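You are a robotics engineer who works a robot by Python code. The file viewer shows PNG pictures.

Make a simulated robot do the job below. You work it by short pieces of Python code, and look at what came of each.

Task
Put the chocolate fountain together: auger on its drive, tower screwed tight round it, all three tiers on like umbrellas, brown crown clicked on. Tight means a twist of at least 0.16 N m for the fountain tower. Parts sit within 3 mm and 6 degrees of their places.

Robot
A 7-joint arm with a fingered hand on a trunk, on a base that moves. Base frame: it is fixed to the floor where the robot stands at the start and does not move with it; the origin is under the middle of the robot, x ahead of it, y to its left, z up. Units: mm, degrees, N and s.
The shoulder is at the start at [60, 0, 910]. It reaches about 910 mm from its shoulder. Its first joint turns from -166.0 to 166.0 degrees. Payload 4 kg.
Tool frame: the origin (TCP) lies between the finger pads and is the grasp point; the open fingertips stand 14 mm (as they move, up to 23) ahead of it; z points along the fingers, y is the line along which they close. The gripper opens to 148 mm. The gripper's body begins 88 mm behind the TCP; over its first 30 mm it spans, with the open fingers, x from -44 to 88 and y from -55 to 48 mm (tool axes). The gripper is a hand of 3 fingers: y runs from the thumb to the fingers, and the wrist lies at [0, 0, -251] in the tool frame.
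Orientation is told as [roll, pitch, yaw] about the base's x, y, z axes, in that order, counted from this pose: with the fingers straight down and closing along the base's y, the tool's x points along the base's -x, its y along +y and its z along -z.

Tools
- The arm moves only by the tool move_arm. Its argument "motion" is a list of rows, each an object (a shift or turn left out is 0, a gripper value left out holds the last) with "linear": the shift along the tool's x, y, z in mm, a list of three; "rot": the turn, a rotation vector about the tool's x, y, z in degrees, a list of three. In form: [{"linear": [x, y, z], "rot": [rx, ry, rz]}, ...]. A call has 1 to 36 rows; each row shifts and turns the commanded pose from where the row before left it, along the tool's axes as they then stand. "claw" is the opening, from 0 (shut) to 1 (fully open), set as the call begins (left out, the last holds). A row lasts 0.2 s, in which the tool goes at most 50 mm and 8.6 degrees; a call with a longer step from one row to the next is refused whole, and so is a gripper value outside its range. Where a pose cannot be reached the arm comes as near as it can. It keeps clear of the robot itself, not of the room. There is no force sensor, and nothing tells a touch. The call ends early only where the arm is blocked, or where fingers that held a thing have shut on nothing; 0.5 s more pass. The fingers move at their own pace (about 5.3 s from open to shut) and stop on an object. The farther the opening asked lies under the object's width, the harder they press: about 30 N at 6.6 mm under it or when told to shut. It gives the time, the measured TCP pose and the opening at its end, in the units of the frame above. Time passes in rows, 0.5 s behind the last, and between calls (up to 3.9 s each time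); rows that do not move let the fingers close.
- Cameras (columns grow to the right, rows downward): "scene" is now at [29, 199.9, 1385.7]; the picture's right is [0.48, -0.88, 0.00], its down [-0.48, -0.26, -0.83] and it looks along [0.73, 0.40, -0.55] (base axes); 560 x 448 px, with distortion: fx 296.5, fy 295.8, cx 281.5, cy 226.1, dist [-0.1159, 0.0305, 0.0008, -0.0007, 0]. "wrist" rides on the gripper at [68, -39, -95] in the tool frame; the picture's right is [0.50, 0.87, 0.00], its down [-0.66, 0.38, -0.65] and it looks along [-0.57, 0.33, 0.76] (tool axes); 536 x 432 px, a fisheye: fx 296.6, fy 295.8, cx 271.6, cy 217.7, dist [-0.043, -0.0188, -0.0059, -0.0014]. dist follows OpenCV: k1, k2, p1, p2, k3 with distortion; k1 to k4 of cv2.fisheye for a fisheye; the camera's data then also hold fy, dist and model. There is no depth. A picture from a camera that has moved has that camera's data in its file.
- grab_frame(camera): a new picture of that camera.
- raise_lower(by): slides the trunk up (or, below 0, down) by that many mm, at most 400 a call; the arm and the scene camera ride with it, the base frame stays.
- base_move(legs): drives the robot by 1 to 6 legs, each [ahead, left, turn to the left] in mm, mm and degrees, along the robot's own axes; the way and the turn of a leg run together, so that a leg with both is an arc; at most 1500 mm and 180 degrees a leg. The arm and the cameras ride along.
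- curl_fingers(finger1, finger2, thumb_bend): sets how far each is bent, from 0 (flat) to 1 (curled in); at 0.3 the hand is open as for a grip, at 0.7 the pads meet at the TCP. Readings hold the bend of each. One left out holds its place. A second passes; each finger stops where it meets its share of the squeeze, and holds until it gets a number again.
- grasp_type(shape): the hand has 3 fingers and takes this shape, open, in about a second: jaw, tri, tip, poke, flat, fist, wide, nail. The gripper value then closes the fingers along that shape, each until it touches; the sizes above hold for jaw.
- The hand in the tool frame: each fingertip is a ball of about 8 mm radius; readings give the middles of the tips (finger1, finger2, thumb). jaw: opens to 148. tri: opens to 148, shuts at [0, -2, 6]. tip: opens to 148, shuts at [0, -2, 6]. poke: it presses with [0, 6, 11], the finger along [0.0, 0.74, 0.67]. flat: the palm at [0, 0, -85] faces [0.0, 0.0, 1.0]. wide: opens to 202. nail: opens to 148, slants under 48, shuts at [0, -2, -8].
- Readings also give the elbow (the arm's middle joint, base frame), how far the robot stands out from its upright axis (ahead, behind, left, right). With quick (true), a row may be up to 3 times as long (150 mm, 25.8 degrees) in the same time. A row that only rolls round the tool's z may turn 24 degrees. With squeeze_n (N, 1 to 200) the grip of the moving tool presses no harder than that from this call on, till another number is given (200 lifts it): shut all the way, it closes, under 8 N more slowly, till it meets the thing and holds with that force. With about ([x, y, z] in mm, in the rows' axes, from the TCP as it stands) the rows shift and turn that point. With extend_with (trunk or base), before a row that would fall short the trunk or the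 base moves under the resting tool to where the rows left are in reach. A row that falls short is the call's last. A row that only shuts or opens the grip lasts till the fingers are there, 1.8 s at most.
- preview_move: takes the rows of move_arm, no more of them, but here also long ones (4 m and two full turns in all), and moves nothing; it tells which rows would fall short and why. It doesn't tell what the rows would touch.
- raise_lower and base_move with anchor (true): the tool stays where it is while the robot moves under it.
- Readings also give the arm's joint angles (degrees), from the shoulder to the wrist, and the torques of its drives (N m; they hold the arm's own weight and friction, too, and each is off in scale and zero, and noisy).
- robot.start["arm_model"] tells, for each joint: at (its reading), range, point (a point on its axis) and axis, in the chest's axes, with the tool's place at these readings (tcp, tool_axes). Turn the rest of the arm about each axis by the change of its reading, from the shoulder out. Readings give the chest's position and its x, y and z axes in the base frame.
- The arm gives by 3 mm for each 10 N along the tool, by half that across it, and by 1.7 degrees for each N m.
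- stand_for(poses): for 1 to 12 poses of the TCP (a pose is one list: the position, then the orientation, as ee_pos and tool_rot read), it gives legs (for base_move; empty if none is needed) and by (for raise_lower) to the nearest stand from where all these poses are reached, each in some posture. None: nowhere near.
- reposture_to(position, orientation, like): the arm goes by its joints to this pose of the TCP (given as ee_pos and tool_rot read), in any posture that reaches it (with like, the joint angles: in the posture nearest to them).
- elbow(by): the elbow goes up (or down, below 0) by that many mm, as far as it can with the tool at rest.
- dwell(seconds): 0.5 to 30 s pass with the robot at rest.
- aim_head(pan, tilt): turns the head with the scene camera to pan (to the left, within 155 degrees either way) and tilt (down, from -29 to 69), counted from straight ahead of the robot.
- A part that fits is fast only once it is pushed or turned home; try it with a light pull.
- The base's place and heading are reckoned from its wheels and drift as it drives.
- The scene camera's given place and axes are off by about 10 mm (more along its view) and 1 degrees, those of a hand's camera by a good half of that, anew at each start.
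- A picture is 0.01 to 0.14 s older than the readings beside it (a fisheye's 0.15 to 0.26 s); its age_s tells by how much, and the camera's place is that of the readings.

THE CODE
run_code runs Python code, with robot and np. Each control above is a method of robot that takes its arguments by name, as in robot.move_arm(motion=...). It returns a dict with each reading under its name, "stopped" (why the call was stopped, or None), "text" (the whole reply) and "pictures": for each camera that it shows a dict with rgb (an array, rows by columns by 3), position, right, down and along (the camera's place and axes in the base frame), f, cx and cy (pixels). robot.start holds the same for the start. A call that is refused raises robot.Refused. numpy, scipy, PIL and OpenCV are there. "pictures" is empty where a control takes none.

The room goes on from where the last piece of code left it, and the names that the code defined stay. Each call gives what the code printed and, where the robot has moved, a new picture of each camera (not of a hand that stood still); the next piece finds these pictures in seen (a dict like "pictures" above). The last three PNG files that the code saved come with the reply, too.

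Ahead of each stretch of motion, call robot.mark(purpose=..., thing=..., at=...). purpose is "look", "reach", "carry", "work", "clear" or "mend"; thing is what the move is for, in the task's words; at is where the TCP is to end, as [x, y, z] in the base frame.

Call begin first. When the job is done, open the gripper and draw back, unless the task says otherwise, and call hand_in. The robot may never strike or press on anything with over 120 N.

Request:
begin()

```text
The code runs in /workdir/runs/start0.
time: 0.0
ee_pos: [395.7, 17.6, 1152.5]
tool_rot: [-0.1, 0.0, 0.1]
gripper_width: 147.8
shape: jaw
bend: [0.3, 0.3, 0.3]
fingertips: [[71.6, 40.7, 6.1], [-71.0, 41.5, 6.0], [-0.3, -82.7, 5.8]]
joint angles: [-1.0, 2.7, 2.3, 64.4, -0.1, 112.9, -86.7]
joint torques: [-0.07, -7.79, -0.29, -5.31, 0.0, 0.02, 0.01]
elbow: [112.6, 3.6, 1245.8]
trunk travel left (down, up): [-345.0, 245.0]
robot x, y, heading: [1.8, 1.9, -0.1]
stands out: [478.0, 285.0, 335.0, 261.0]
chest position: [-0.3, 0.3, 909.4]
chest axes: [[1.0, 0.0, 0.0], [0.0, 1.0, -0.0001], [0.0, 0.0001, 1.0]]
head pan, tilt: [28.7, 33.4]
at 0 s; pictures: scene, wrist
```

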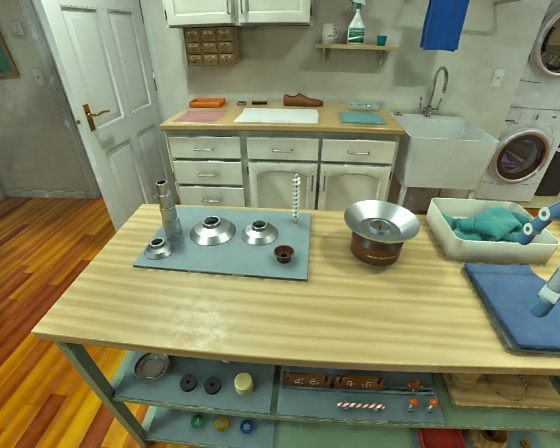

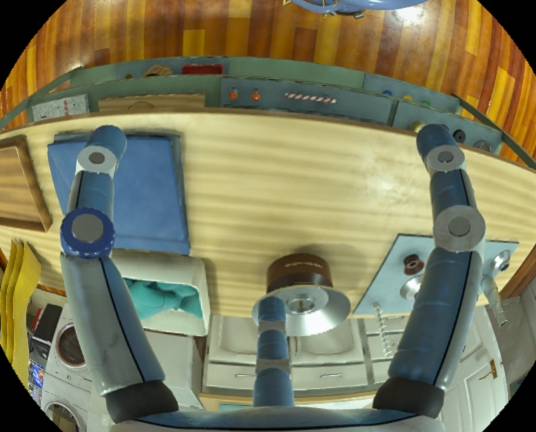

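```python
import numpy as np, cv2
from PIL import Image
s=robot.start
for k,v in s.items():
    if k=='pictures':
        for c,p in v.items():
            print(c,{kk:(vv if kk!='rgb' else vv.shape) for kk,vv in p.items()})
    elif k!='text': print(k,v)
def crop(p,box,sc,name):
    im=Image.fromarray(p['rgb'] if isinstance(p,dict) else p).crop(box)
    im=im.resize((int(im.width*sc),int(im.height*sc)),Image.BICUBIC); im.save(name)
crop(s['pictures']['scene'],(125,160,325,290),6,'a.png')
crop(s['pictures']['scene'],(325,180,445,280),8,'b.png')
crop(s['pictures']['wrist'],(230,215,536,375),4,'c.png')
```

```text
stopped None
time 0.0
ee_pos [395.7, 17.6, 1152.5]
tool_rot [-0.1, 0.0, 0.1]
gripper_width 147.8
shape jaw
bend [0.3, 0.3, 0.3]
fingertips [[71.6, 40.7, 6.1], [-71.0, 41.5, 6.0], [-0.3, -82.7, 5.8]]
joint angles [-1.0, 2.7, 2.3, 64.4, -0.1, 112.9, -86.7]
joint torques [-0.07, -7.79, -0.29, -5.31, 0.0, 0.02, 0.01]
elbow [112.6, 3.6, 1245.8]
trunk travel left (down, up) [-345.0, 245.0]
robot x, y, heading [1.8, 1.9, -0.1]
stands out [478.0, 285.0, 335.0, 261.0]
chest position [-0.3, 0.3, 909.4]
chest axes [[1.0, 0.0, 0.0], [0.0, 1.0, -0.0001], [0.0, 0.0001, 1.0]]
head pan, tilt [28.7, 33.4]
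scene {'position': array([  29. ,  199.9, 1385.7]), 'right': array([ 4.810e-01, -8.767e-01,  1.000e-04]), 'down': array([-0.4827, -0.2648, -0.8348]), 'along': array([ 0.7319,  0.4015, -0.5506]), 'f': 296.5, 'cx': 281.5, 'cy': 226.1, 'fy': 295.8, 'dist': array([-0.1159,  0.0305,  0.0008, -0.0007,  0.    ]), 'model': 'radial', 'age_s': 0.039, 'rgb': (448, 560, 3)}
wrist {'position': array([ 327. ,  -19.7, 1246.5]), 'right': array([-5.006e-01,  8.656e-01, -2.000e-04]), 'down': array([0.6546, 0.3788, 0.6542]), 'along': array([ 0.5665,  0.3274, -0.7562]), 'f': 296.6, 'cx': 271.6, 'cy': 217.7, 'fy': 295.8, 'dist': array([-0.043 , -0.0188, -0.0059, -0.0014]), 'model': 'fisheye', 'age_s': 0.17, 'rgb': (432, 536, 3)}
arm_model {'at': [-1.02, 2.69, 2.29, 64.43, -0.12, 112.89, -86.73], 'range': [[-164.0, 164.0], [-84.0, 118.0], [-147.0, 147.0], [2.0, 147.0], [-164.0, 164.0], [-115.0, 115.0], [-172.0, 172.0]], 'point': [[60.0, -0.1, -161.7], [60.0, -0.1, 0.2], [64.7, 0.0, 101.1], [112.1, 2.3, 334.7], [193.2, 6.8, 408.6], [395.4, 18.3, 494.2], [395.4, 18.3, 424.2]], 'axis': [[0.0, 0.0001, -1.0], [-0.0178, 0.9998, 0.0001], [0.0468, 0.0008, 0.9989], [-0.0577, 0.9983, 0.0019], [0.9197, 0.0524, 0.389], [-0.0568, 0.9984, 0.0], [0.0001, 0.0, -1.0]], 'slides': [False, False, False, False, False, False, False], 'tcp': [395.4, 18.3, 243.5], 'tool_axes': [[-1.0, 0.0002, -0.0001], [0.0002, 1.0, 0.0], [0.0001, 0.0, -1.0]]}
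at 0 s; pictures: a.png, b.png, c.png
```

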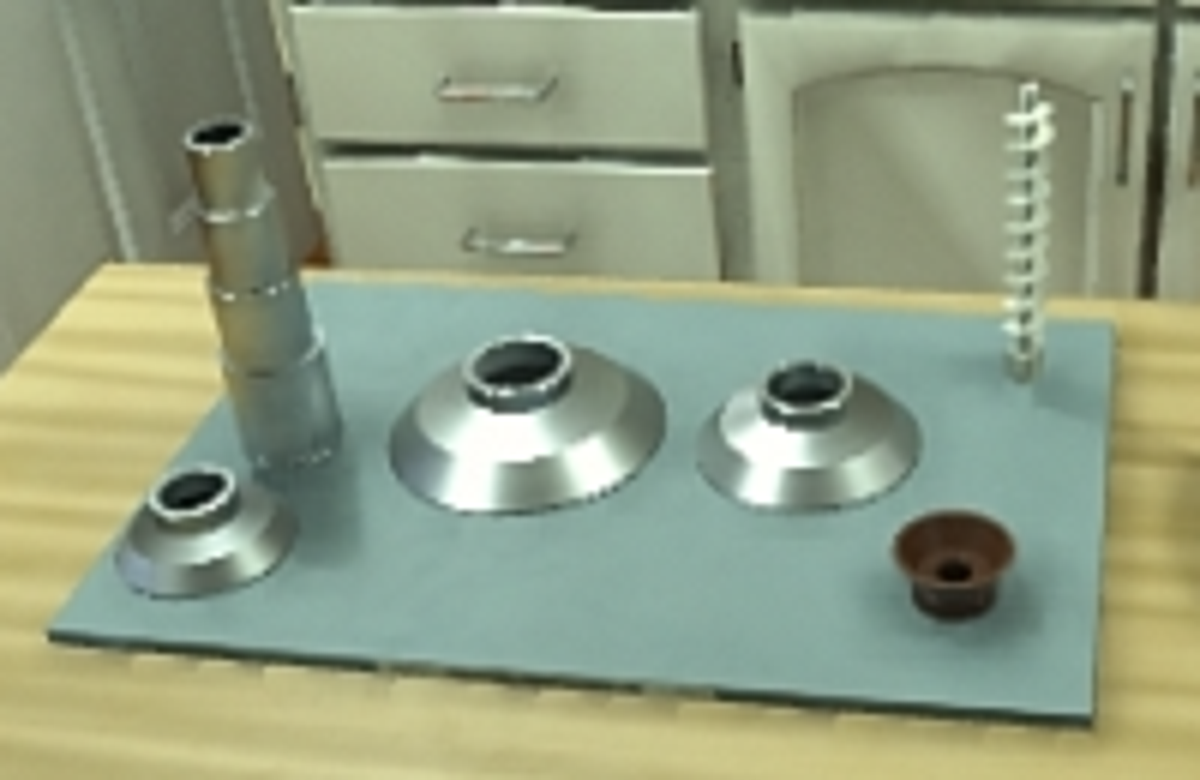

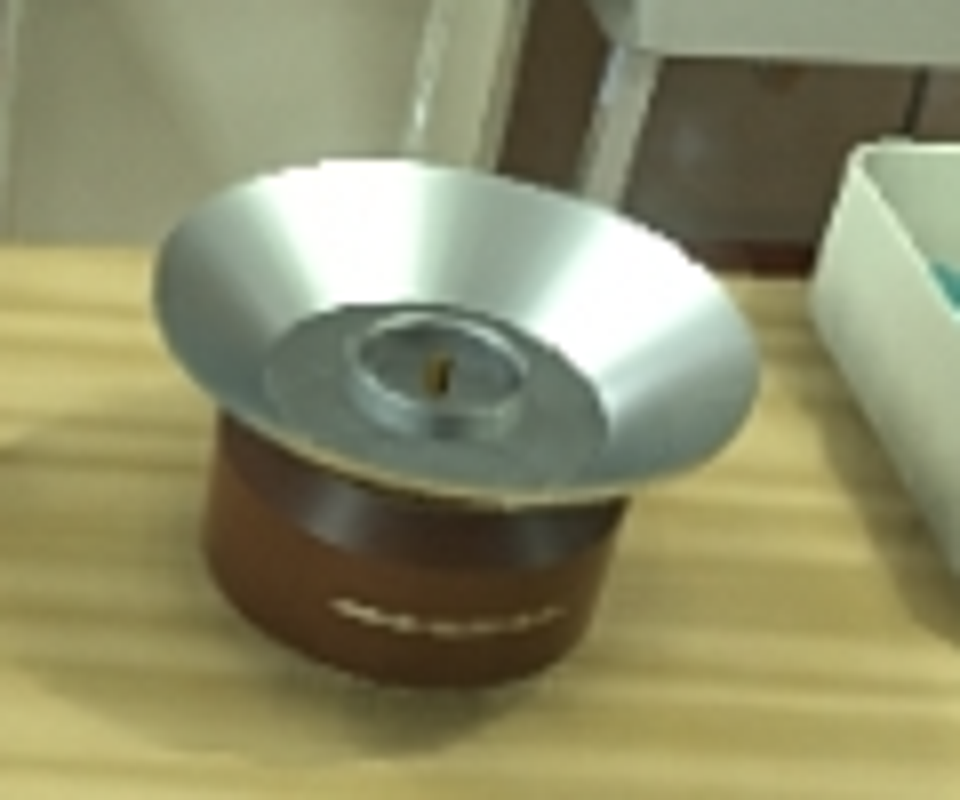

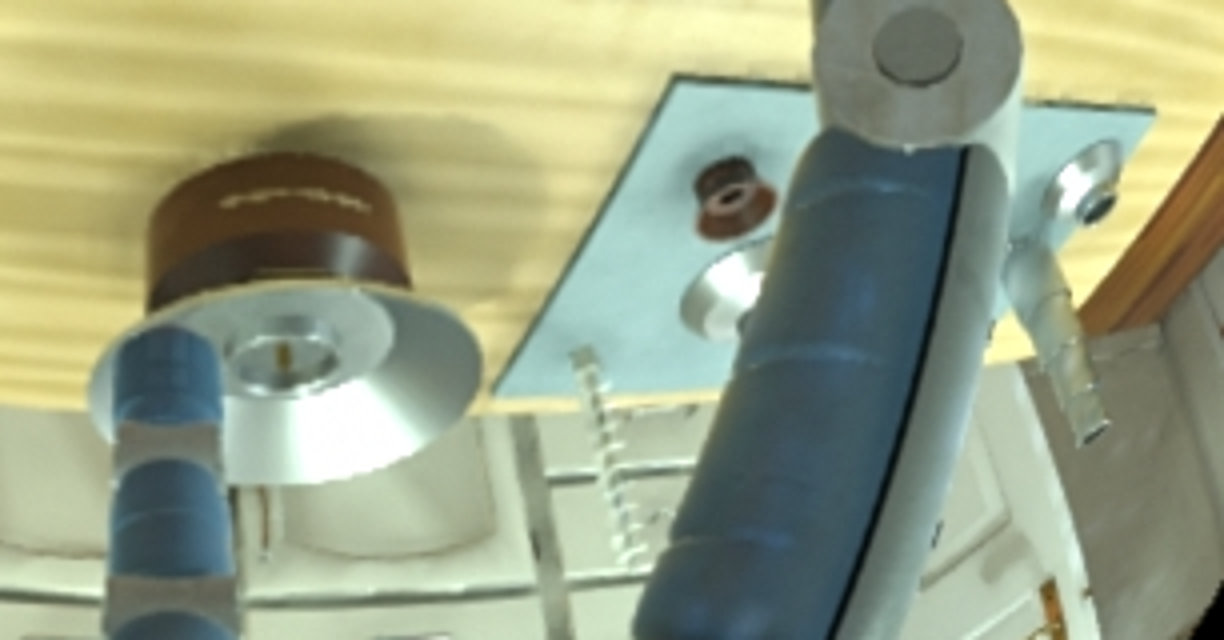

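```python
from scipy.spatial.transform import Rotation as Rot
from scipy.optimize import least_squares
def Kof(p): return np.array([[p['f'],0,p['cx']],[0,p['fy'],p['cy']],[0,0,1.]])
def Rof(p):
    M=np.array([p['right'],p['down'],p['along']],float).T
    u,_,vt=np.linalg.svd(M); return u@vt
def ray(p,uv):
    pt=np.array(uv,float).reshape(-1,1,2)
    if p['model']=='fisheye': n=cv2.fisheye.undistortPoints(pt,Kof(p),np.array(p['dist'],float))
    else: n=cv2.undistortPointsIter(pt,Kof(p),np.array(p['dist'],float),None,None,(3,100,1e-9))
    n=n.reshape(-1,2); d=np.c_[n,np.ones(len(n))]@Rof(p).T
    d/=np.linalg.norm(d,axis=1)[:,None]
    return d[0] if np.ndim(uv)==1 else d
def proj(p,X):
    X=np.array(X,float); c=(X.reshape(-1,3)-p['position'])@Rof(p)
    k=p['dist']
    if p['model']=='fisheye':
        r=np.hypot(c[:,0],c[:,1])+1e-12; th=np.arctan2(r,c[:,2])
        td=th*(1+k[0]*th**2+k[1]*th**4+k[2]*th**6+k[3]*th**8)
        x=td*c[:,0]/r; y=td*c[:,1]/r
    else:
        a=c[:,0]/c[:,2]; b=c[:,1]/c[:,2]; r2=a*a+b*b; f=1+k[0]*r2+k[1]*r2**2+k[4]*r2**3
        x=a*f+2*k[2]*a*b+k[3]*(r2+2*a*a); y=b*f+k[2]*(r2+2*b*b)+2*k[3]*a*b
    o=np.c_[p['f']*x+p['cx'],p['fy']*y+p['cy']]
    return o[0] if X.ndim==1 else o
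def tri(obs):
    A=np.zeros((3,3));b=np.zeros(3)
    for p,uv in obs:
        d=ray(p,uv);M=np.eye(3)-np.outer(d,d);A+=M;b+=M@p['position']
    X=np.linalg.solve(A,b)
    return X,[np.round(proj(p,X)-uv,1) for p,uv in obs]
def onz(p,uv,z):
    d=ray(p,uv); return p['position']+d*(z-p['position'][2])/d[2]
def grab(cam,n=6):
    ps=[robot.grab_frame(camera=cam)['pictures'][cam] for i in range(n)]
    p=dict(ps[-1]); p['rgb']=np.mean([q['rgb'].astype(float) for q in ps],0).round().astype(np.uint8); return p
np.set_printoptions(precision=2,suppress=True)
S0=s['pictures']['scene'];W0=s['pictures']['wrist']
def A(x,y): return np.array([125+x/6-.5,160+y/6-.5])
def B(x,y): return np.array([325+x/8-.5,180+y/8-.5])
def C(x,y): return np.array([230+x/4-.5,215+y/4-.5])
for n,a,c in [('pin top',B(440,358),C(285,372)),('mat fr',A(1093,714),C(673,80)),('mat br',A(1114,322),C(495,396)),('mat fl',A(48,631),C(1155,114)),('crown hole',A(954,570),C(731,197)),('auger bot',A(1022,378),C(581,352)),('auger top',A(1028,88),C(636,574)),('tower top',A(218,134),C(1094,433)),('small tier',A(192,490),C(1098,208))]:
    print(n,*tri([(S0,a),(W0,c)]))
```

```text
pin top [740.3  285.49 942.76] [array([-0.2,  3.3]), array([-0.3,  4.4])]
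mat fr [546.99 409.05 846.09] [array([0.3, 3.8]), array([0.3, 4.7])]
mat br [823.26 525.53 858.48] [array([-0.2,  4.2]), array([-0.1,  5.1])]
mat fl [363.52 864.73 834.81] [array([0.1, 4.6]), array([0.2, 4.2])]
crown hole [585.15 498.37 863.59] [array([0.1, 3.7]), array([0.1, 4.4])]
auger bot [761.03 551.95 849.98] [array([-0.1,  3.8]), array([-0.1,  4.5])]
auger top [ 756.36  552.42 1022.2 ] [array([-0.6,  4.4]), array([-0.5,  5. ])]
tower top [ 525.95  867.69 1020.96] [array([-0.2,  5.3]), array([-0.2,  4.9])]
small tier [444.75 842.48 871.93] [array([0. , 4.9]), array([0.2, 4.7])]
at 0 s; pictures: none, as the robot has not moved
```

```python
S0=grab('scene');W0=grab('wrist')
LOG=[dict(name='S0',p=S0,r=s),dict(name='W0',p=W0,r=s)]
for uv in [(32,332),(280,358),(555,369),(143,204),(330,211)]:
    print(uv,onz(S0,uv,835))
robot.mark(purpose='look',thing='the hand and the table edge',at=s['ee_pos'])
r=robot.aim_head(pan=-15,tilt=50)
print(r['text'])
S1=grab('scene');LOG.append(dict(name='S1',p=S1,r=r))
print({k:v for k,v in S1.items() if k!='rgb'})
crop(S1,(0,0,560,448),2.5,'a.png');crop(S0,(0,0,560,448),2.5,'b.png');crop(W0,(0,0,536,432),2.5,'c.png')
```

```text
(32, 332) [ 93.63 892.96 835.  ]
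(280, 358) [330.35 368.58 835.  ]
(555, 369) [ 562.57 -153.88  835.  ]
(143, 204) [ 638.73 1152.79  835.  ]
(330, 211) [935.26 493.93 835.  ]
time: 1.5
ee_pos: [395.7, 17.6, 1152.5]
tool_rot: [-0.1, 0.0, 0.1]
gripper_width: 147.8
shape: jaw
bend: [0.3, 0.3, 0.3]
fingertips: [[71.6, 40.7, 6.1], [-71.0, 41.5, 6.0], [-0.3, -82.7, 5.8]]
joint angles: [-1.0, 2.7, 2.3, 64.4, -0.1, 112.9, -86.7]
joint torques: [-0.01, -7.54, -0.19, -4.95, -0.04, 0.02, -0.02]
elbow: [112.6, 3.6, 1245.8]
trunk travel left (down, up): [-345.0, 245.0]
robot x, y, heading: [1.8, 1.9, -0.1]
stands out: [478.0, 285.0, 321.0, 261.0]
chest position: [-0.3, 0.3, 909.4]
chest axes: [[1.0, 0.0, 0.0], [0.0, 1.0, -0.0001], [0.0, 0.0001, 1.0]]
head pan, tilt: [-14.9, 50.1]
{'position': array([  23.8,  128.8, 1358.2]), 'right': array([-0.26, -0.97,  0.  ]), 'down': array([-0.74,  0.2 , -0.64]), 'along': array([ 0.62, -0.17, -0.77]), 'f': 296.5, 'cx': 281.5, 'cy': 226.1, 'fy': 295.8, 'dist': array([-0.12,  0.03,  0.  , -0.  ,  0.  ]), 'model': 'radial', 'age_s': 0.048}
at 2 s; pictures: scene, wrist, a.png, b.png, c.png
```

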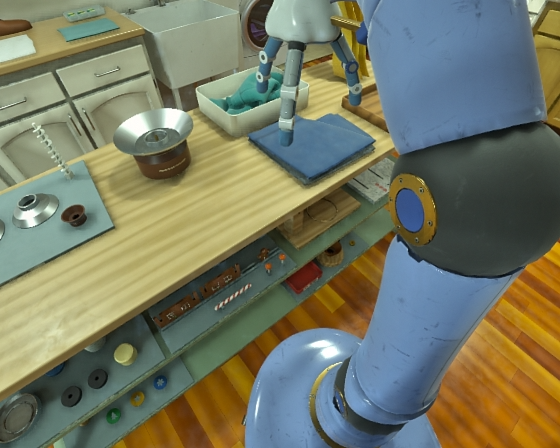

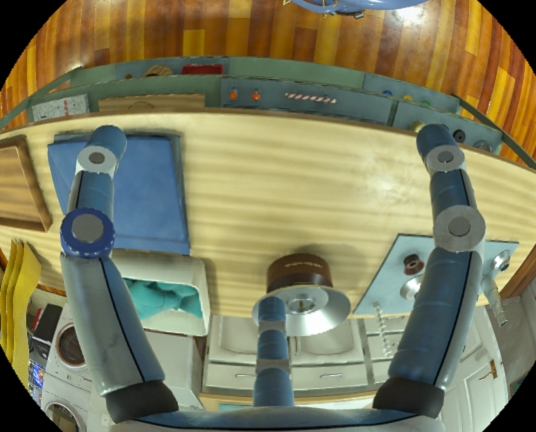

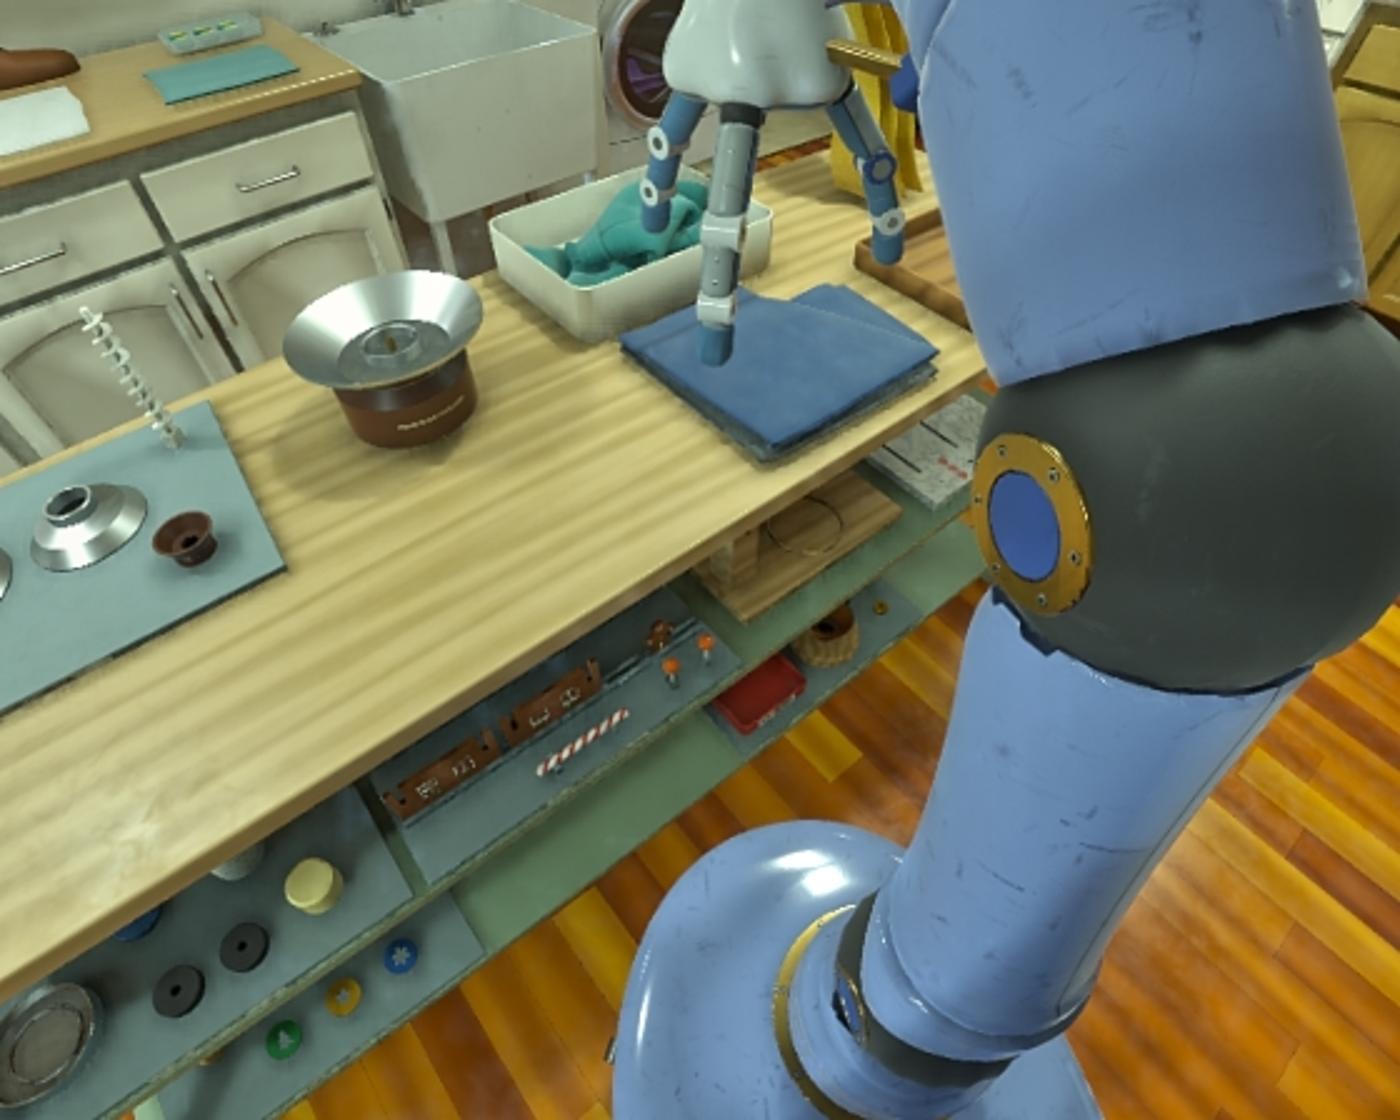

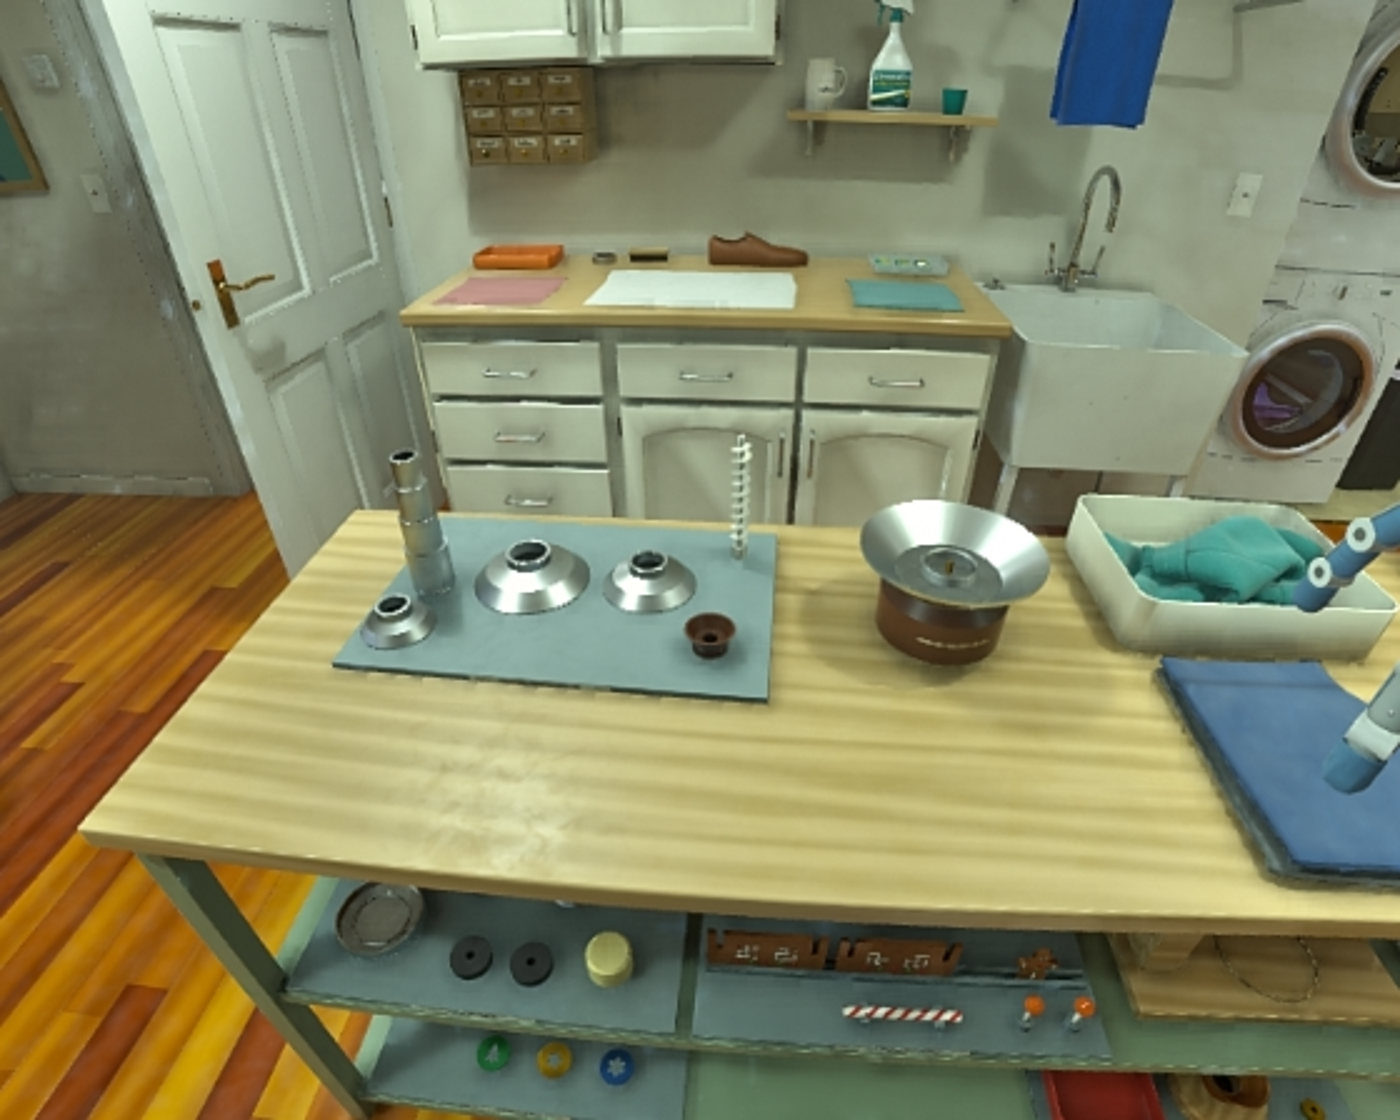

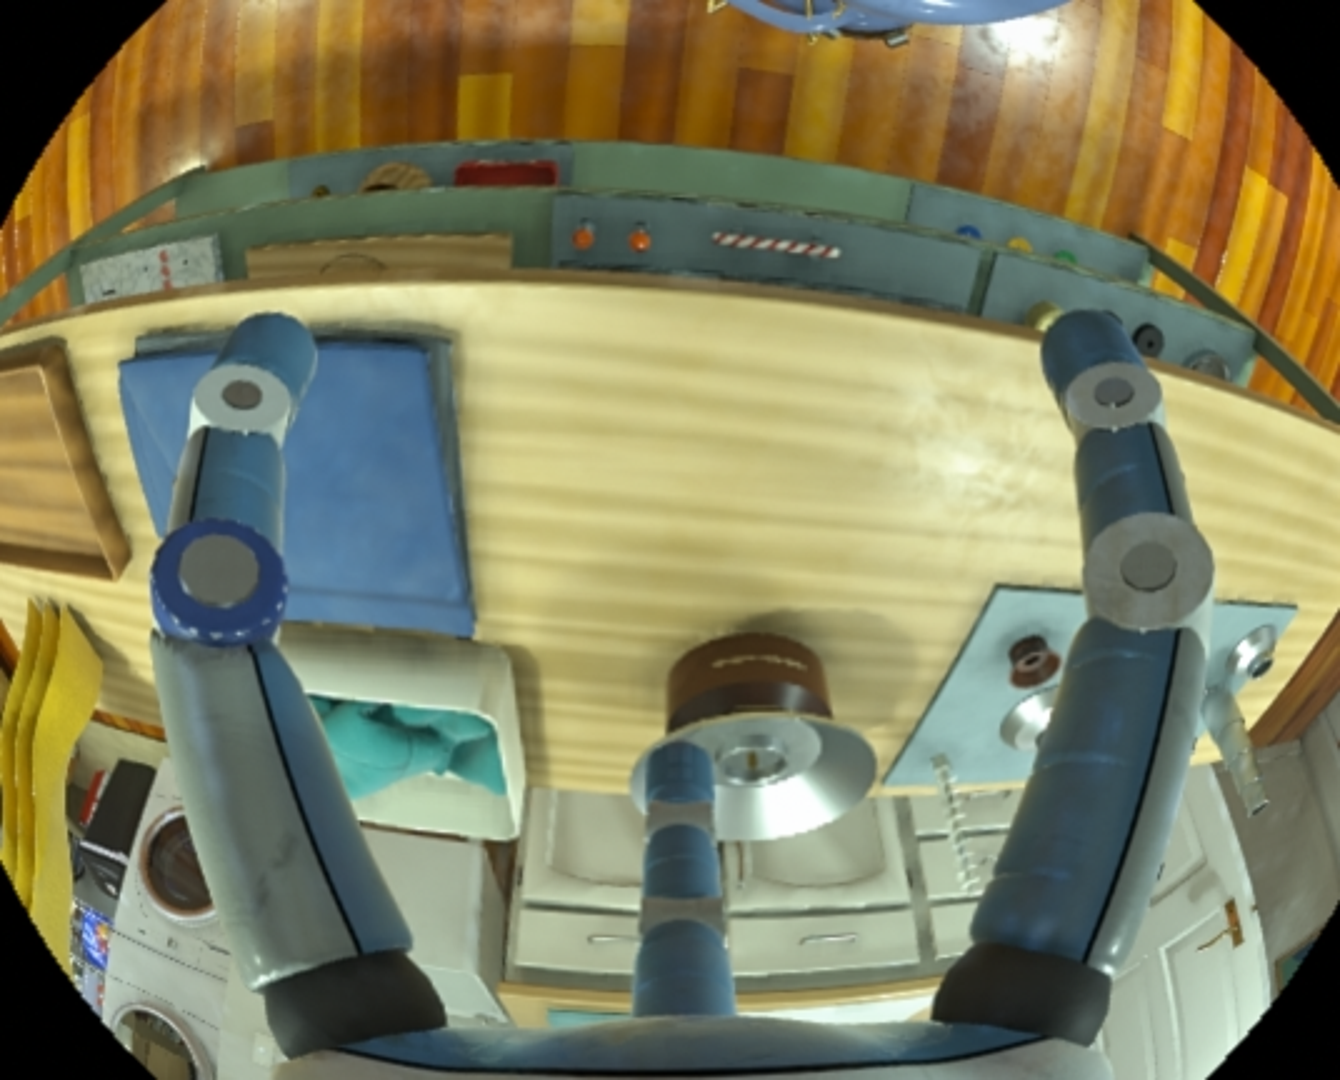

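```python
def virt(p,Rv,f,size):
    # virtual pinhole view; Rv columns right,down,along in base frame
    w,h=size; xs,ys=np.meshgrid((np.arange(w)-(w-1)/2)/f,(np.arange(h)-(h-1)/2)/f)
    d=np.c_[xs.ravel(),ys.ravel(),np.ones(w*h)]@Rv.T
    uv=proj(p,p['position']+1000*d).astype(np.float32)
    im=cv2.remap(p['rgb'],uv[:,0].reshape(h,w),uv[:,1].reshape(h,w),cv2.INTER_CUBIC)
    return dict(rgb=im,position=p['position'],right=Rv[:,0],down=Rv[:,1],along=Rv[:,2],f=f,fy=f,cx=(w-1)/2,cy=(h-1)/2,dist=np.zeros(5),model='radial'),uv.reshape(h,w,2)
def segs(p,minlen=50):
    v,uv=virt(p,Rof(p),500,(1100,860) if p['model']!='fisheye' else (1400,1000))
    g=cv2.cvtColor(v['rgb'],cv2.COLOR_RGB2GRAY)
    L=cv2.createLineSegmentDetector(cv2.LSD_REFINE_STD,0.6).detect(g)[0].reshape(-1,4)
    ln=np.hypot(L[:,0]-L[:,2],L[:,1]-L[:,3]); L=L[ln>minlen]
    H,W=p['rgb'].shape[:2]; out=[]
    for l in L:
        m=uv[int(np.clip((l[1]+l[3])/2,0,g.shape[0]-1)),int(np.clip((l[0]+l[2])/2,0,g.shape[1]-1))]
        if not(3<m[0]<W-4 and 3<m[1]<H-4): continue
        a=ray(v,l[:2]);b=ray(v,l[2:]);n=np.cross(a,b);w=np.linalg.norm(n);out.append(np.r_[n/w,w])
    return np.array(out)
def manh(p,h0=24):
    S=segs(p);R0=Rof(p)
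    def res(x):
        Rm=Rot.from_rotvec(np.radians([x[0],x[1],0])).as_matrix()@Rot.from_euler('z',x[2],degrees=True).as_matrix()
        d=S[:,:3]@Rm; i=np.abs(d).argmin(1); return d[np.arange(len(S)),i]*S[:,3]*300
    o=least_squares(res,[0,0,h0],loss='cauchy',f_scale=1.0); o=least_squares(res,o.x,loss='cauchy',f_scale=.2)
    return o.x,len(S),(np.abs(o.fun)<.4).sum(), R0.T@np.array([-o.x[0],-o.x[1],0])
for p in (S0,S1,W0): print(manh(p))
crop(S1,(240,20,380,160),8,'a.png');crop(S0,(490,190,560,330),8,'b.png')
```

```text
(array([ 0.32, -1.05, 23.77]), 212, np.int64(120), array([-1.07, -0.12,  0.18]))
(array([-0.71, -1.07, 24.16]), 153, np.int64(74), array([-1.21, -0.32,  0.27]))
(array([-0.55, -0.  , 24.68]), 202, np.int64(90), array([-0.27,  0.36,  0.31]))
at 2 s; pictures: a.png, b.png
```

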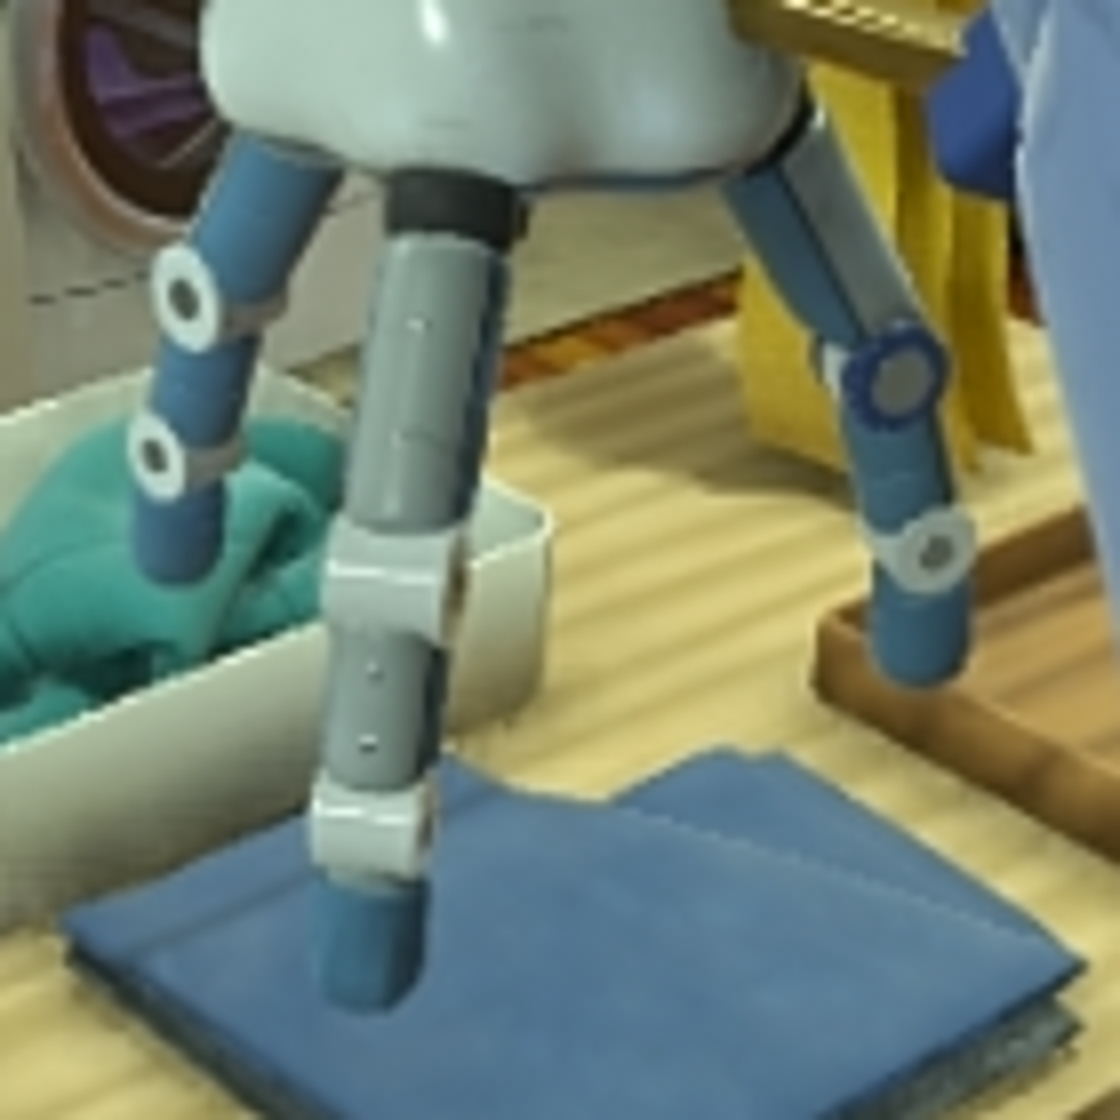

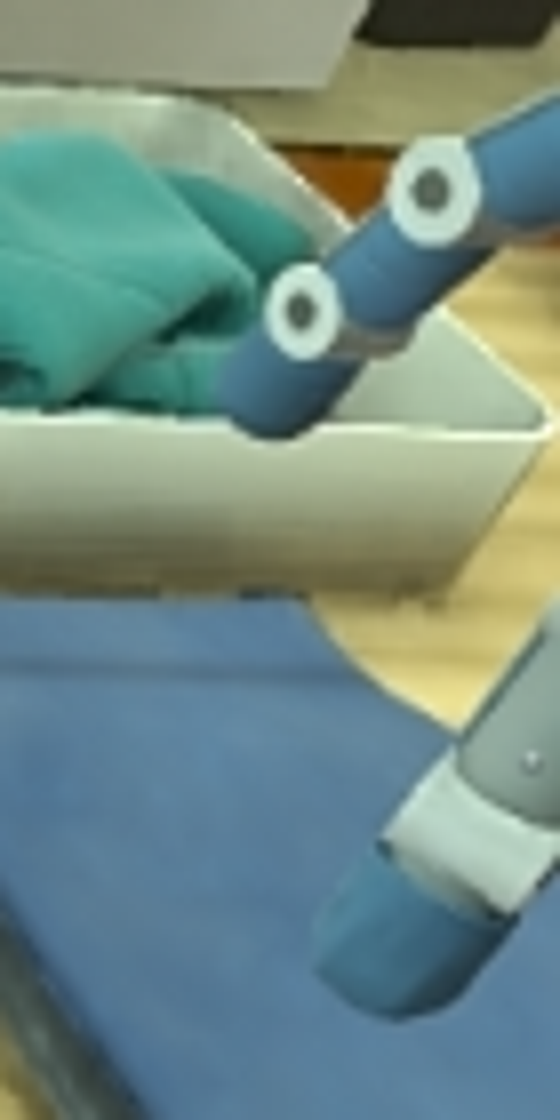

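```python
R0T=np.diag([-1.,1,-1])
def Rtool(rpy): return Rot.from_euler('xyz',rpy,degrees=True).as_matrix()@R0T
def rpy_of(R): return Rot.from_matrix(R@R0T).as_euler('xyz',degrees=True)
def pose(r): return np.array(r['ee_pos'],float),Rtool(r['tool_rot'])
def tips(r):
    P,R=pose(r); return np.array(r['fingertips'])@R.T+P
CAL=dict(scene=np.zeros(6),wrist=np.zeros(6))
def cal(p,c=None):
    if c is None: c=CAL['wrist' if p['model']=='fisheye' else 'scene']
    R=Rof(p);q=dict(p);q['position']=p['position']+R@c[3:];R2=R@Rot.from_rotvec(np.radians(c[:3])).as_matrix()
    q['right'],q['down'],q['along']=R2.T;return q
def F(x,y): return np.array([x/2.5-.5,y/2.5-.5])
pts={'pin':[(S0,B(440,358)),(W0,C(285,372)),(S1,F(390,337))],
'matfr':[(S0,A(1093,714)),(W0,C(673,80)),(S1,F(286,566))],
'matbr':[(S0,A(1114,322)),(W0,C(495,396)),(S1,F(209,400))],
'matfl':[(S0,A(48,631)),(W0,C(1155,114))],
'crown':[(S0,A(954,570)),(W0,C(731,197)),(S1,F(190,541))],
'augb':[(S0,A(1022,378)),(W0,C(581,352)),(S1,F(177,443))],
'augt':[(S0,A(1028,88)),(W0,C(636,574)),(S1,F(85,310))],
'towt':[(S0,A(218,134)),(W0,C(1094,433))],
'small':[(S0,A(192,490)),(W0,C(1098,208))],
'o1':[(S0,F(1034,1006)),(W0,F(583,238)),(S1,F(671,665))],
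'o2':[(S0,F(1084,1007)),(W0,F(640,240)),(S1,F(706,642))],
'cl':[(S0,F(1163,659)),(W0,F(471,636)),(S1,F(622,335))],
}
T0=tips(s)
ft=[(S1,np.array([240+368/8-.5,20+962/8-.5]),T0[0]),(S1,np.array([240+176/8-.5,20+545/8-.5]),T0[1]),(S1,np.array([240+922/8-.5,20+645/8-.5]),T0[2]),
(S0,np.array([490+388/8-.5,190+958/8-.5]),T0[0]),(S0,np.array([490+272/8-.5,190+392/8-.5]),T0[1]),
(W0,F(1087,355),T0[0]),(W0,F(680,772),T0[1]),(W0,F(273,356),T0[2])]
for p,uv,X in ft: print(proj(p,X)-uv)
SG=[(p,segs(p)) for p in (S0,S1,W0)]
names=list(pts)
def res(x):
    cs,cw,h=x[:6],x[6:12],x[12]; Xs=x[13:].reshape(-1,3); o=[]
    cc=lambda p: cal(p,cw if p['model']=='fisheye' else cs)
    for n,X in zip(names,Xs):
        for p,uv in pts[n]: o+=list((proj(cc(p),X)-uv)/.4)
    for p,uv,X in ft: o+=list((proj(cc(p),X)-uv)/(2.5 if p['model']=='fisheye' else 1))
    Rm=Rot.from_euler('z',h,degrees=True).as_matrix()
    for p,S in SG:
        n=S[:,:3]@Rof(p)@Rof(cc(p)).T; d=n@Rm;i=np.abs(d).argmin(1); e=d[np.arange(len(S)),i]*S[:,3]*300/.3
        o+=list(np.sign(e)*np.sqrt(np.log1p(e*e)))
    o+=list(cs/[1,1,1,6,6,10])+list(cw/[.5,.5,.5,3,3,5])
    z=[Xs[names.index(n)][2] for n in('matfr','matbr','matfl','augb')]; o+=list((np.array(z)-np.mean(z))/1)
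    return np.array(o)
x0=np.r_[-1.1,0,0,np.zeros(9),24,np.ravel([tri(pts[n])[0] for n in names])]
o=least_squares(res,x0);x=o.x
sd=np.sqrt(np.diag(np.linalg.inv(o.jac.T@o.jac)))
print(x[:13],sd[:13]);CAL['scene']=x[:6];CAL['wrist']=x[6:12];H=x[12]
RH=Rot.from_euler('z',H,degrees=True).as_matrix()
for n,X in zip(names,x[13:].reshape(-1,3)): print(n,X,X@RH,tri([(cal(p),uv) for p,uv in pts[n]])[1])
for p,uv,X in ft: print(proj(cal(p),X)-uv)
zm=x[13:].reshape(-1,3)[1][2]
for uv in [F(80,829),F(700,897),F(1390,922),F(355,510),F(825,526)]: print(onz(cal(S0),uv,zm-5)@RH)
print('low shelf',[onz(cal(S1),F(600,872),z)@RH for z in(100,150,200)],[onz(cal(W0),F(700,147),z)@RH for z in(100,150,200)])
print('base',[onz(cal(S1),F(740,835),z) for z in(150,250,350)],[onz(cal(W0),F(860,35),z) for z in(150,250,350)])
```

```text
[-11.41   4.69]
[-10.21   6.07]
[-11.09   4.92]
[-7.86  5.64]
[-9.05  5.72]
[  6.93 -17.06]
[-2.39 -2.3 ]
[-15.96 -13.84]
[ -1.24  -0.79  -0.35  -9.9   -0.71  -5.49  -0.46   0.59   0.21  -4.47
  -6.63 -11.74  24.82] [0.07 0.1  0.06 1.06 0.79 0.66 0.09 0.12 0.1  0.85 0.74 1.1  0.12]
pin [761.27 305.35 917.69] [819.13 -42.46 917.69] [array([ 0.2, -0.3]), array([ 0. , -0.3]), array([-0.1,  0.2])]
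matfr [545.47 429.6  825.2 ] [675.43 160.91 825.2 ] [array([-0.3,  0.7]), array([0.1, 0.6]), array([ 0.2, -0.4])]
matbr [845.75 560.89 826.79] [1003.08  154.    826.79] [array([0. , 0.3]), array([-0., -0.]), array([-0.3, -0.3])]
matfl [346.46 888.26 825.98] [687.36 660.74 825.98] [array([-0. ,  0.2]), array([0. , 0.1])]
crown [584.78 522.17 844.3 ] [749.97 228.42 844.3 ] [array([ 0., -0.]), array([-0., -0.]), array([-0., -0.])]
augb [772.07 583.29 825.87] [945.61 205.27 825.87] [array([-0.1, -0.4]), array([ 0.1, -0.2]), array([0.3, 0.1])]
augt [ 764.58  578.86 1007.76] [ 936.96  204.39 1007.76] [array([ 0.2, -0. ]), array([ 0. , -0.6]), array([-0.7, -0.6])]
towt [ 515.    892.79 1015.72] [ 842.23  594.1  1015.72] [array([-0. ,  0.2]), array([-0. ,  0.2])]
small [430.94 867.91 862.37] [755.49 606.8  862.37] [array([-0. ,  0.4]), array([-0. ,  0.4])]
o1 [637.47  29.12 320.9 ] [ 590.8 -241.2  320.9] [array([0.2, 1.2]), array([3.4, 5.2]), array([4.3, 0.9])]
o2 [495.2   35.61 622.06] [ 464.4  -175.58  622.06] [array([ 0. , -1.7]), array([-2. , -5.5]), array([-3.2, -1.1])]
cl [802.49  51.34 843.97] [ 749.9  -290.31  843.97] [array([ 0.4, -0.2]), array([-0.1,  0. ]), array([-0.2,  0.4])]
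[ 1.22 -0.25]
[1.09 0.72]
[0.11 0.06]
[0.55 0.6 ]
[-0.27  1.58]
[0.58 2.77]
[ 1.79 -0.53]
[0.38 4.38]
[442.99 802.29 820.2 ]
[443.05 212.64 820.2 ]
[ 445.07 -373.13  820.2 ]
[1038.51  808.83  820.2 ]
[1044.86   81.61  820.2 ]
low shelf [array([473.62,  33.78, 100.  ]), array([458.03,  37.05, 150.  ]), array([442.43,  40.32, 200.  ])] [array([ 474.07, -100.26,  100.  ]), array([ 465.48, -102.88,  150.  ]), array([ 456.89, -105.51,  200.  ])]
base [array([403.97,  -7.77, 150.  ]), array([372.6 ,   4.34, 250.  ]), array([341.23,  16.45, 350.  ])] [array([177.61, 198.81, 150.  ]), array([190.38, 178.04, 250.  ]), array([203.16, 157.27, 350.  ])]
at 2 s; pictures: none, as the robot has not moved
```

```python
pts['o1'][1]=(W0,F(640,240));pts['o2'][1]=(W0,F(583,238))
ftw=ft[5:];ft=ft[:5]
x0=np.r_[-1.1,0,0,np.zeros(9),24,np.ravel([tri(pts[n])[0] for n in names])]
o=least_squares(res,x0);x=o.x
sd=np.sqrt(np.diag(np.linalg.inv(o.jac.T@o.jac)))
print(x[:13],sd[:13]);CAL['scene']=x[:6];CAL['wrist']=x[6:12];H=x[12]
RH=Rot.from_euler('z',H,degrees=True).as_matrix()
for n,X in zip(names,x[13:].reshape(-1,3)): print(n,X,X@RH,tri([(cal(p),uv) for p,uv in pts[n]])[1])
for p,uv,X in ft+ftw: print(proj(cal(p),X)-uv)
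zm=x[13:].reshape(-1,3)[1][2]
for uv in [F(80,829),F(700,897),F(1390,922),F(355,510),F(825,526)]: print(onz(cal(S0),uv,zm-5)@RH)
print('chest feat',tri([(cal(S1),F(609,1052)),(cal(W0),F(895,38))]))
print('counter corner',tri([(cal(S0),F(1011,325)),(cal(W0),F(498,1010))])[0]@RH,[onz(cal(S0),F(1011,325),z)@RH for z in (820,900)],[onz(cal(S0),F(401,312),z)@RH for z in (820,900)])
print('wall floor',onz(cal(S0),F(250,497),0)@RH,onz(cal(S0),F(1250,503),0)@RH,onz(cal(S0),F(20,492),0)@RH)
def look(p,X,span,size=900,asp=1.0):
    a=np.array(X,float)-p['position'];D=np.linalg.norm(a);a/=D
    r=np.cross(a,[0,0,1.]);r/=np.linalg.norm(r);d=np.cross(a,r)
    return virt(p,np.array([r,d,a]).T,size*D/span,(int(size*asp),size))[0]
v1=look(cal(S0),[515,893,920],260);v2=look(cal(S0),[768,580,920],260)
Image.fromarray(np.hstack([v1['rgb'],v2['rgb']])).save('a.png')
```

```text
[-1.15 -0.87 -0.33 -8.34  0.52 -5.05 -0.19  0.35  0.35 -2.05 -2.46 -7.52
 24.69] [0.07 0.12 0.07 1.13 0.83 0.8  0.11 0.13 0.11 2.6  1.5  2.2  0.13]
pin [763.44 305.43 916.34] [821.22 -41.43 916.34] [array([ 0.2, -0.3]), array([ 0. , -0.2]), array([-0.1,  0.2])]
matfr [550.33 431.96 820.64] [680.47 162.56 820.64] [array([-0.4,  0.6]), array([0. , 0.2]), array([ 0.1, -0.6])]
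matbr [853.33 564.36 821.69] [1011.06  156.28  821.69] [array([-0. ,  0.4]), array([-0. ,  0.3]), array([-0.1, -0.1])]
matfl [351.51 895.74 820.48] [693.56 666.99 820.48] [array([ 0. , -0.1]), array([-0. , -0.1])]
crown [589.95 524.99 839.98] [755.32 230.54 839.98] [array([-0.1, -0.1]), array([ 0. , -0.2]), array([ 0. , -0.1])]
augb [779.17 586.99 820.77] [953.14 207.82 820.77] [array([-0.2, -0.3]), array([0.1, 0. ]), array([0.5, 0.2])]
augt [ 772.13  582.93 1003.88] [ 945.04  207.07 1003.88] [array([0.1, 0.1]), array([-0. , -0.3]), array([-0.3, -0.3])]
towt [ 524.44  905.34 1008.89] [ 854.69  603.47 1008.89] [array([-0. ,  0.2]), array([-0. ,  0.2])]
small [438.49 879.01 854.08] [765.6  615.45 854.08] [array([-0. ,  0.2]), array([-0. ,  0.2])]
o1 [541.15  60.7  498.58] [ 517.03 -170.92  498.58] [array([-0.1, -0.2]), array([0.1, 0.1]), array([0.3, 0.2])]
o2 [567.12   6.46 497.57] [ 517.97 -231.05  497.57] [array([-0.1, -0.1]), array([-0. , -0.1]), array([ 0., -0.])]
cl [800.71  51.75 845.4 ] [ 749.12 -287.48  845.4 ] [array([ 0.5, -0.2]), array([-0.1, -0.1]), array([-0.4,  0.4])]
[ 0.33 -0.83]
[0.43 0.41]
[-0.56 -0.41]
[0.39 0.1 ]
[-0.38  1.12]
[ 0.79 -8.26]
[-0.36 -3.07]
[-6.55 -4.61]
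[443.95 807.71 815.64]
[445.48 213.3  815.64]
[ 448.99 -375.75  815.64]
[1045.74  817.25  815.64]
[1053.05   83.19  815.64]
chest feat (array([145.76, 257.21, 113.56]), [array([1.1, 0.4]), array([0.5, 0.9])])
counter corner [1793.7  -371.06  935.96] [array([2155.27, -480.91,  820.  ]), array([1866.49, -388.18,  900.  ])] [array([2159.16, 1244.98,  820.  ]), array([1869.83, 1094.64,  900.  ])]
wall floor [2460.12 2233.21    0.  ] [ 2745.28 -1798.38     0.  ] [2445.78 3368.54    0.  ]
at 2 s; pictures: a.png
```

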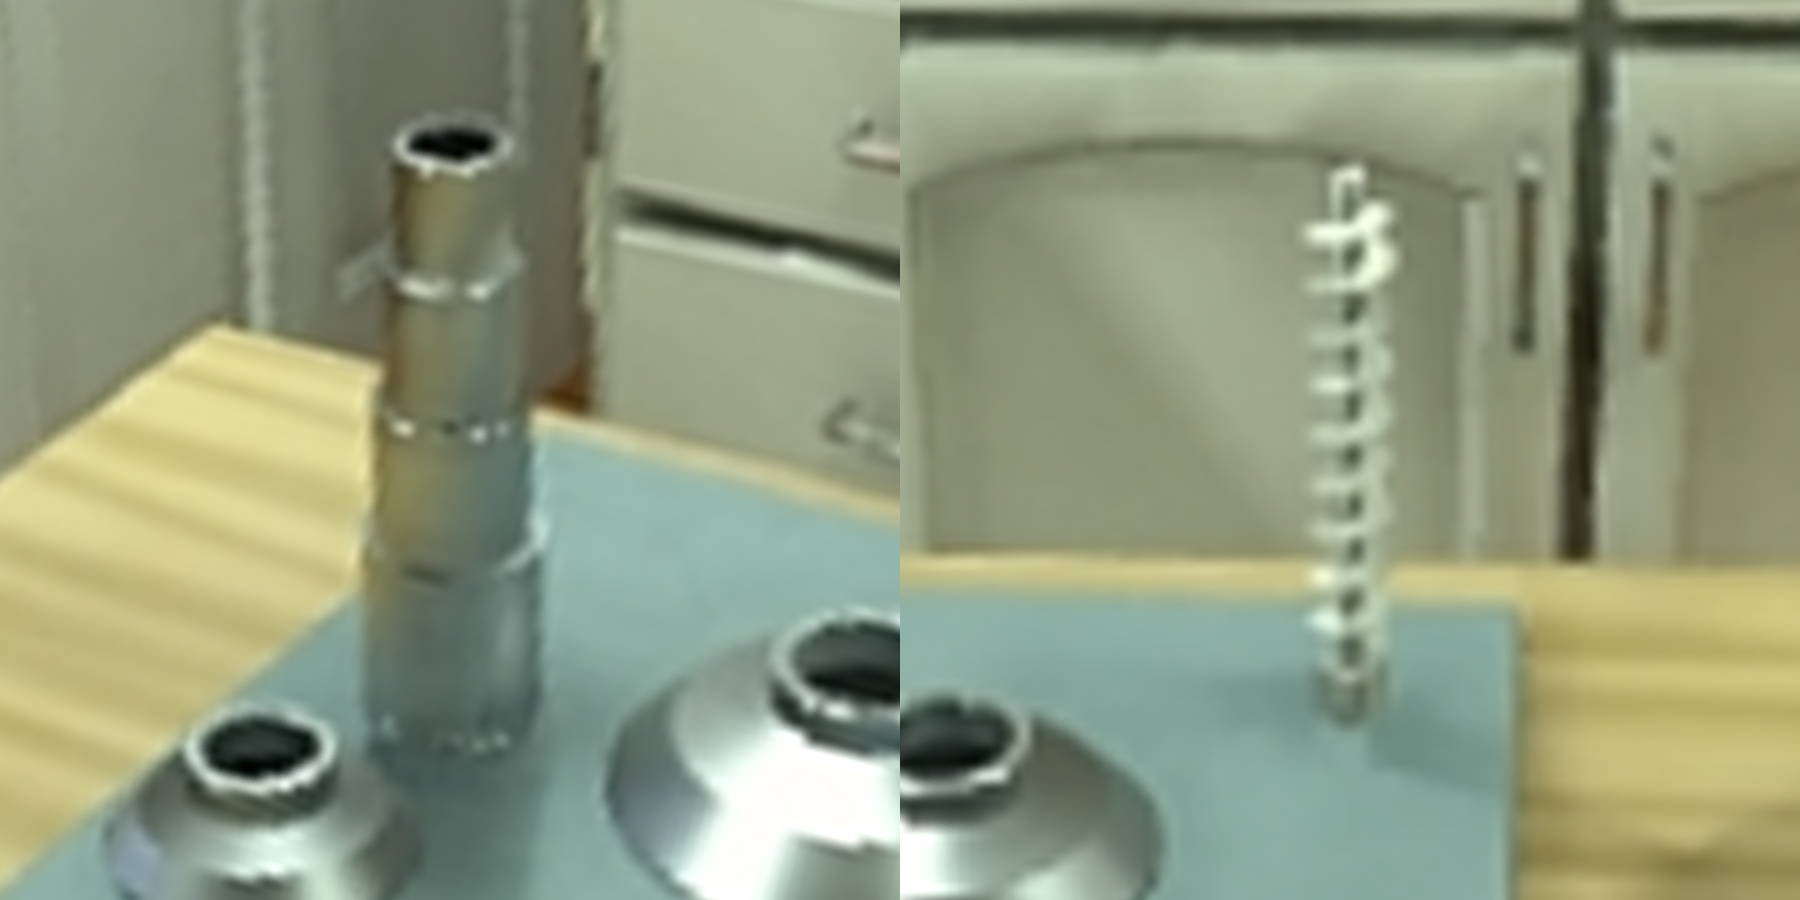

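```python
def topview(p,z,c,span,size=800):
    xs,ys=np.meshgrid(np.linspace(span/2,-span/2,size),np.linspace(span/2,-span/2,size))
    X=np.c_[c[0]+ys.ravel(),c[1]+xs.ravel(),np.full(size*size,z)]
    uv=proj(p,X).astype(np.float32)
    return cv2.remap(p['rgb'],uv[:,0].reshape(size,size),uv[:,1].reshape(size,size),cv2.INTER_CUBIC)
ims=[]
for p in (S1,W0):
    im=topview(cal(p),150,[300,50],800)
    for g in range(-100,701,100): cv2.line(im,(0,700-g),(800,700-g),(255,255,255),1);cv2.putText(im,str(g),(5,700-g-3),0,.5,(255,255,255))
    for g in range(-300,451,100): cv2.line(im,(450-g,0),(450-g,800),(255,255,255),1);cv2.putText(im,str(g),(450-g,795),0,.5,(255,255,255))
    ims.append(im)
Image.fromarray(np.hstack(ims)).save('a.png')
AM=s['arm_model'];Q0=np.array(AM['at']);RG=np.array(AM['range']);AP=np.array(AM['point']);AX=np.array(AM['axis']);AX/=np.linalg.norm(AX,axis=1)[:,None]
def fk(q):
    R=np.eye(3);t=np.zeros(3);js=[]
    for i in range(7):
        js.append(R@AP[i]+t)
        Ri=cv2.Rodrigues(AX[i]*np.radians(q[i]-Q0[i]))[0];t=t+R@(AP[i]-Ri@AP[i]);R=R@Ri
    return R@np.array(AM['tcp'])+t,R@np.array(AM['tool_axes']).T,js
for pz in ([763,305,1070,0,0,0],[763,305,1200,0,0,0],[763,305,1250,0,0,0],[775,585,1005,0,0,0],[775,585,1005,0,-20,25]):
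    print(pz,robot.stand_for(poses=[pz])['text'])
```

```text
[763, 305, 1070, 0, 0, 0] legs: [[150.0, 150.0, 0.0]]
by: 200.0
[763, 305, 1200, 0, 0, 0] legs: [[1200.0, 525.0, 0.0], [0.0, 0.0, -60.0]]
by: 200.0
[763, 305, 1250, 0, 0, 0] legs: None
by: None
[775, 585, 1005, 0, 0, 0] legs: [[1125.0, 675.0, 0.0]]
by: 100.0
[775, 585, 1005, 0, -20, 25] legs: [[75.0, 300.0, 0.0]]
by: 200.0
at 2 s; pictures: scene, wrist, a.png
```

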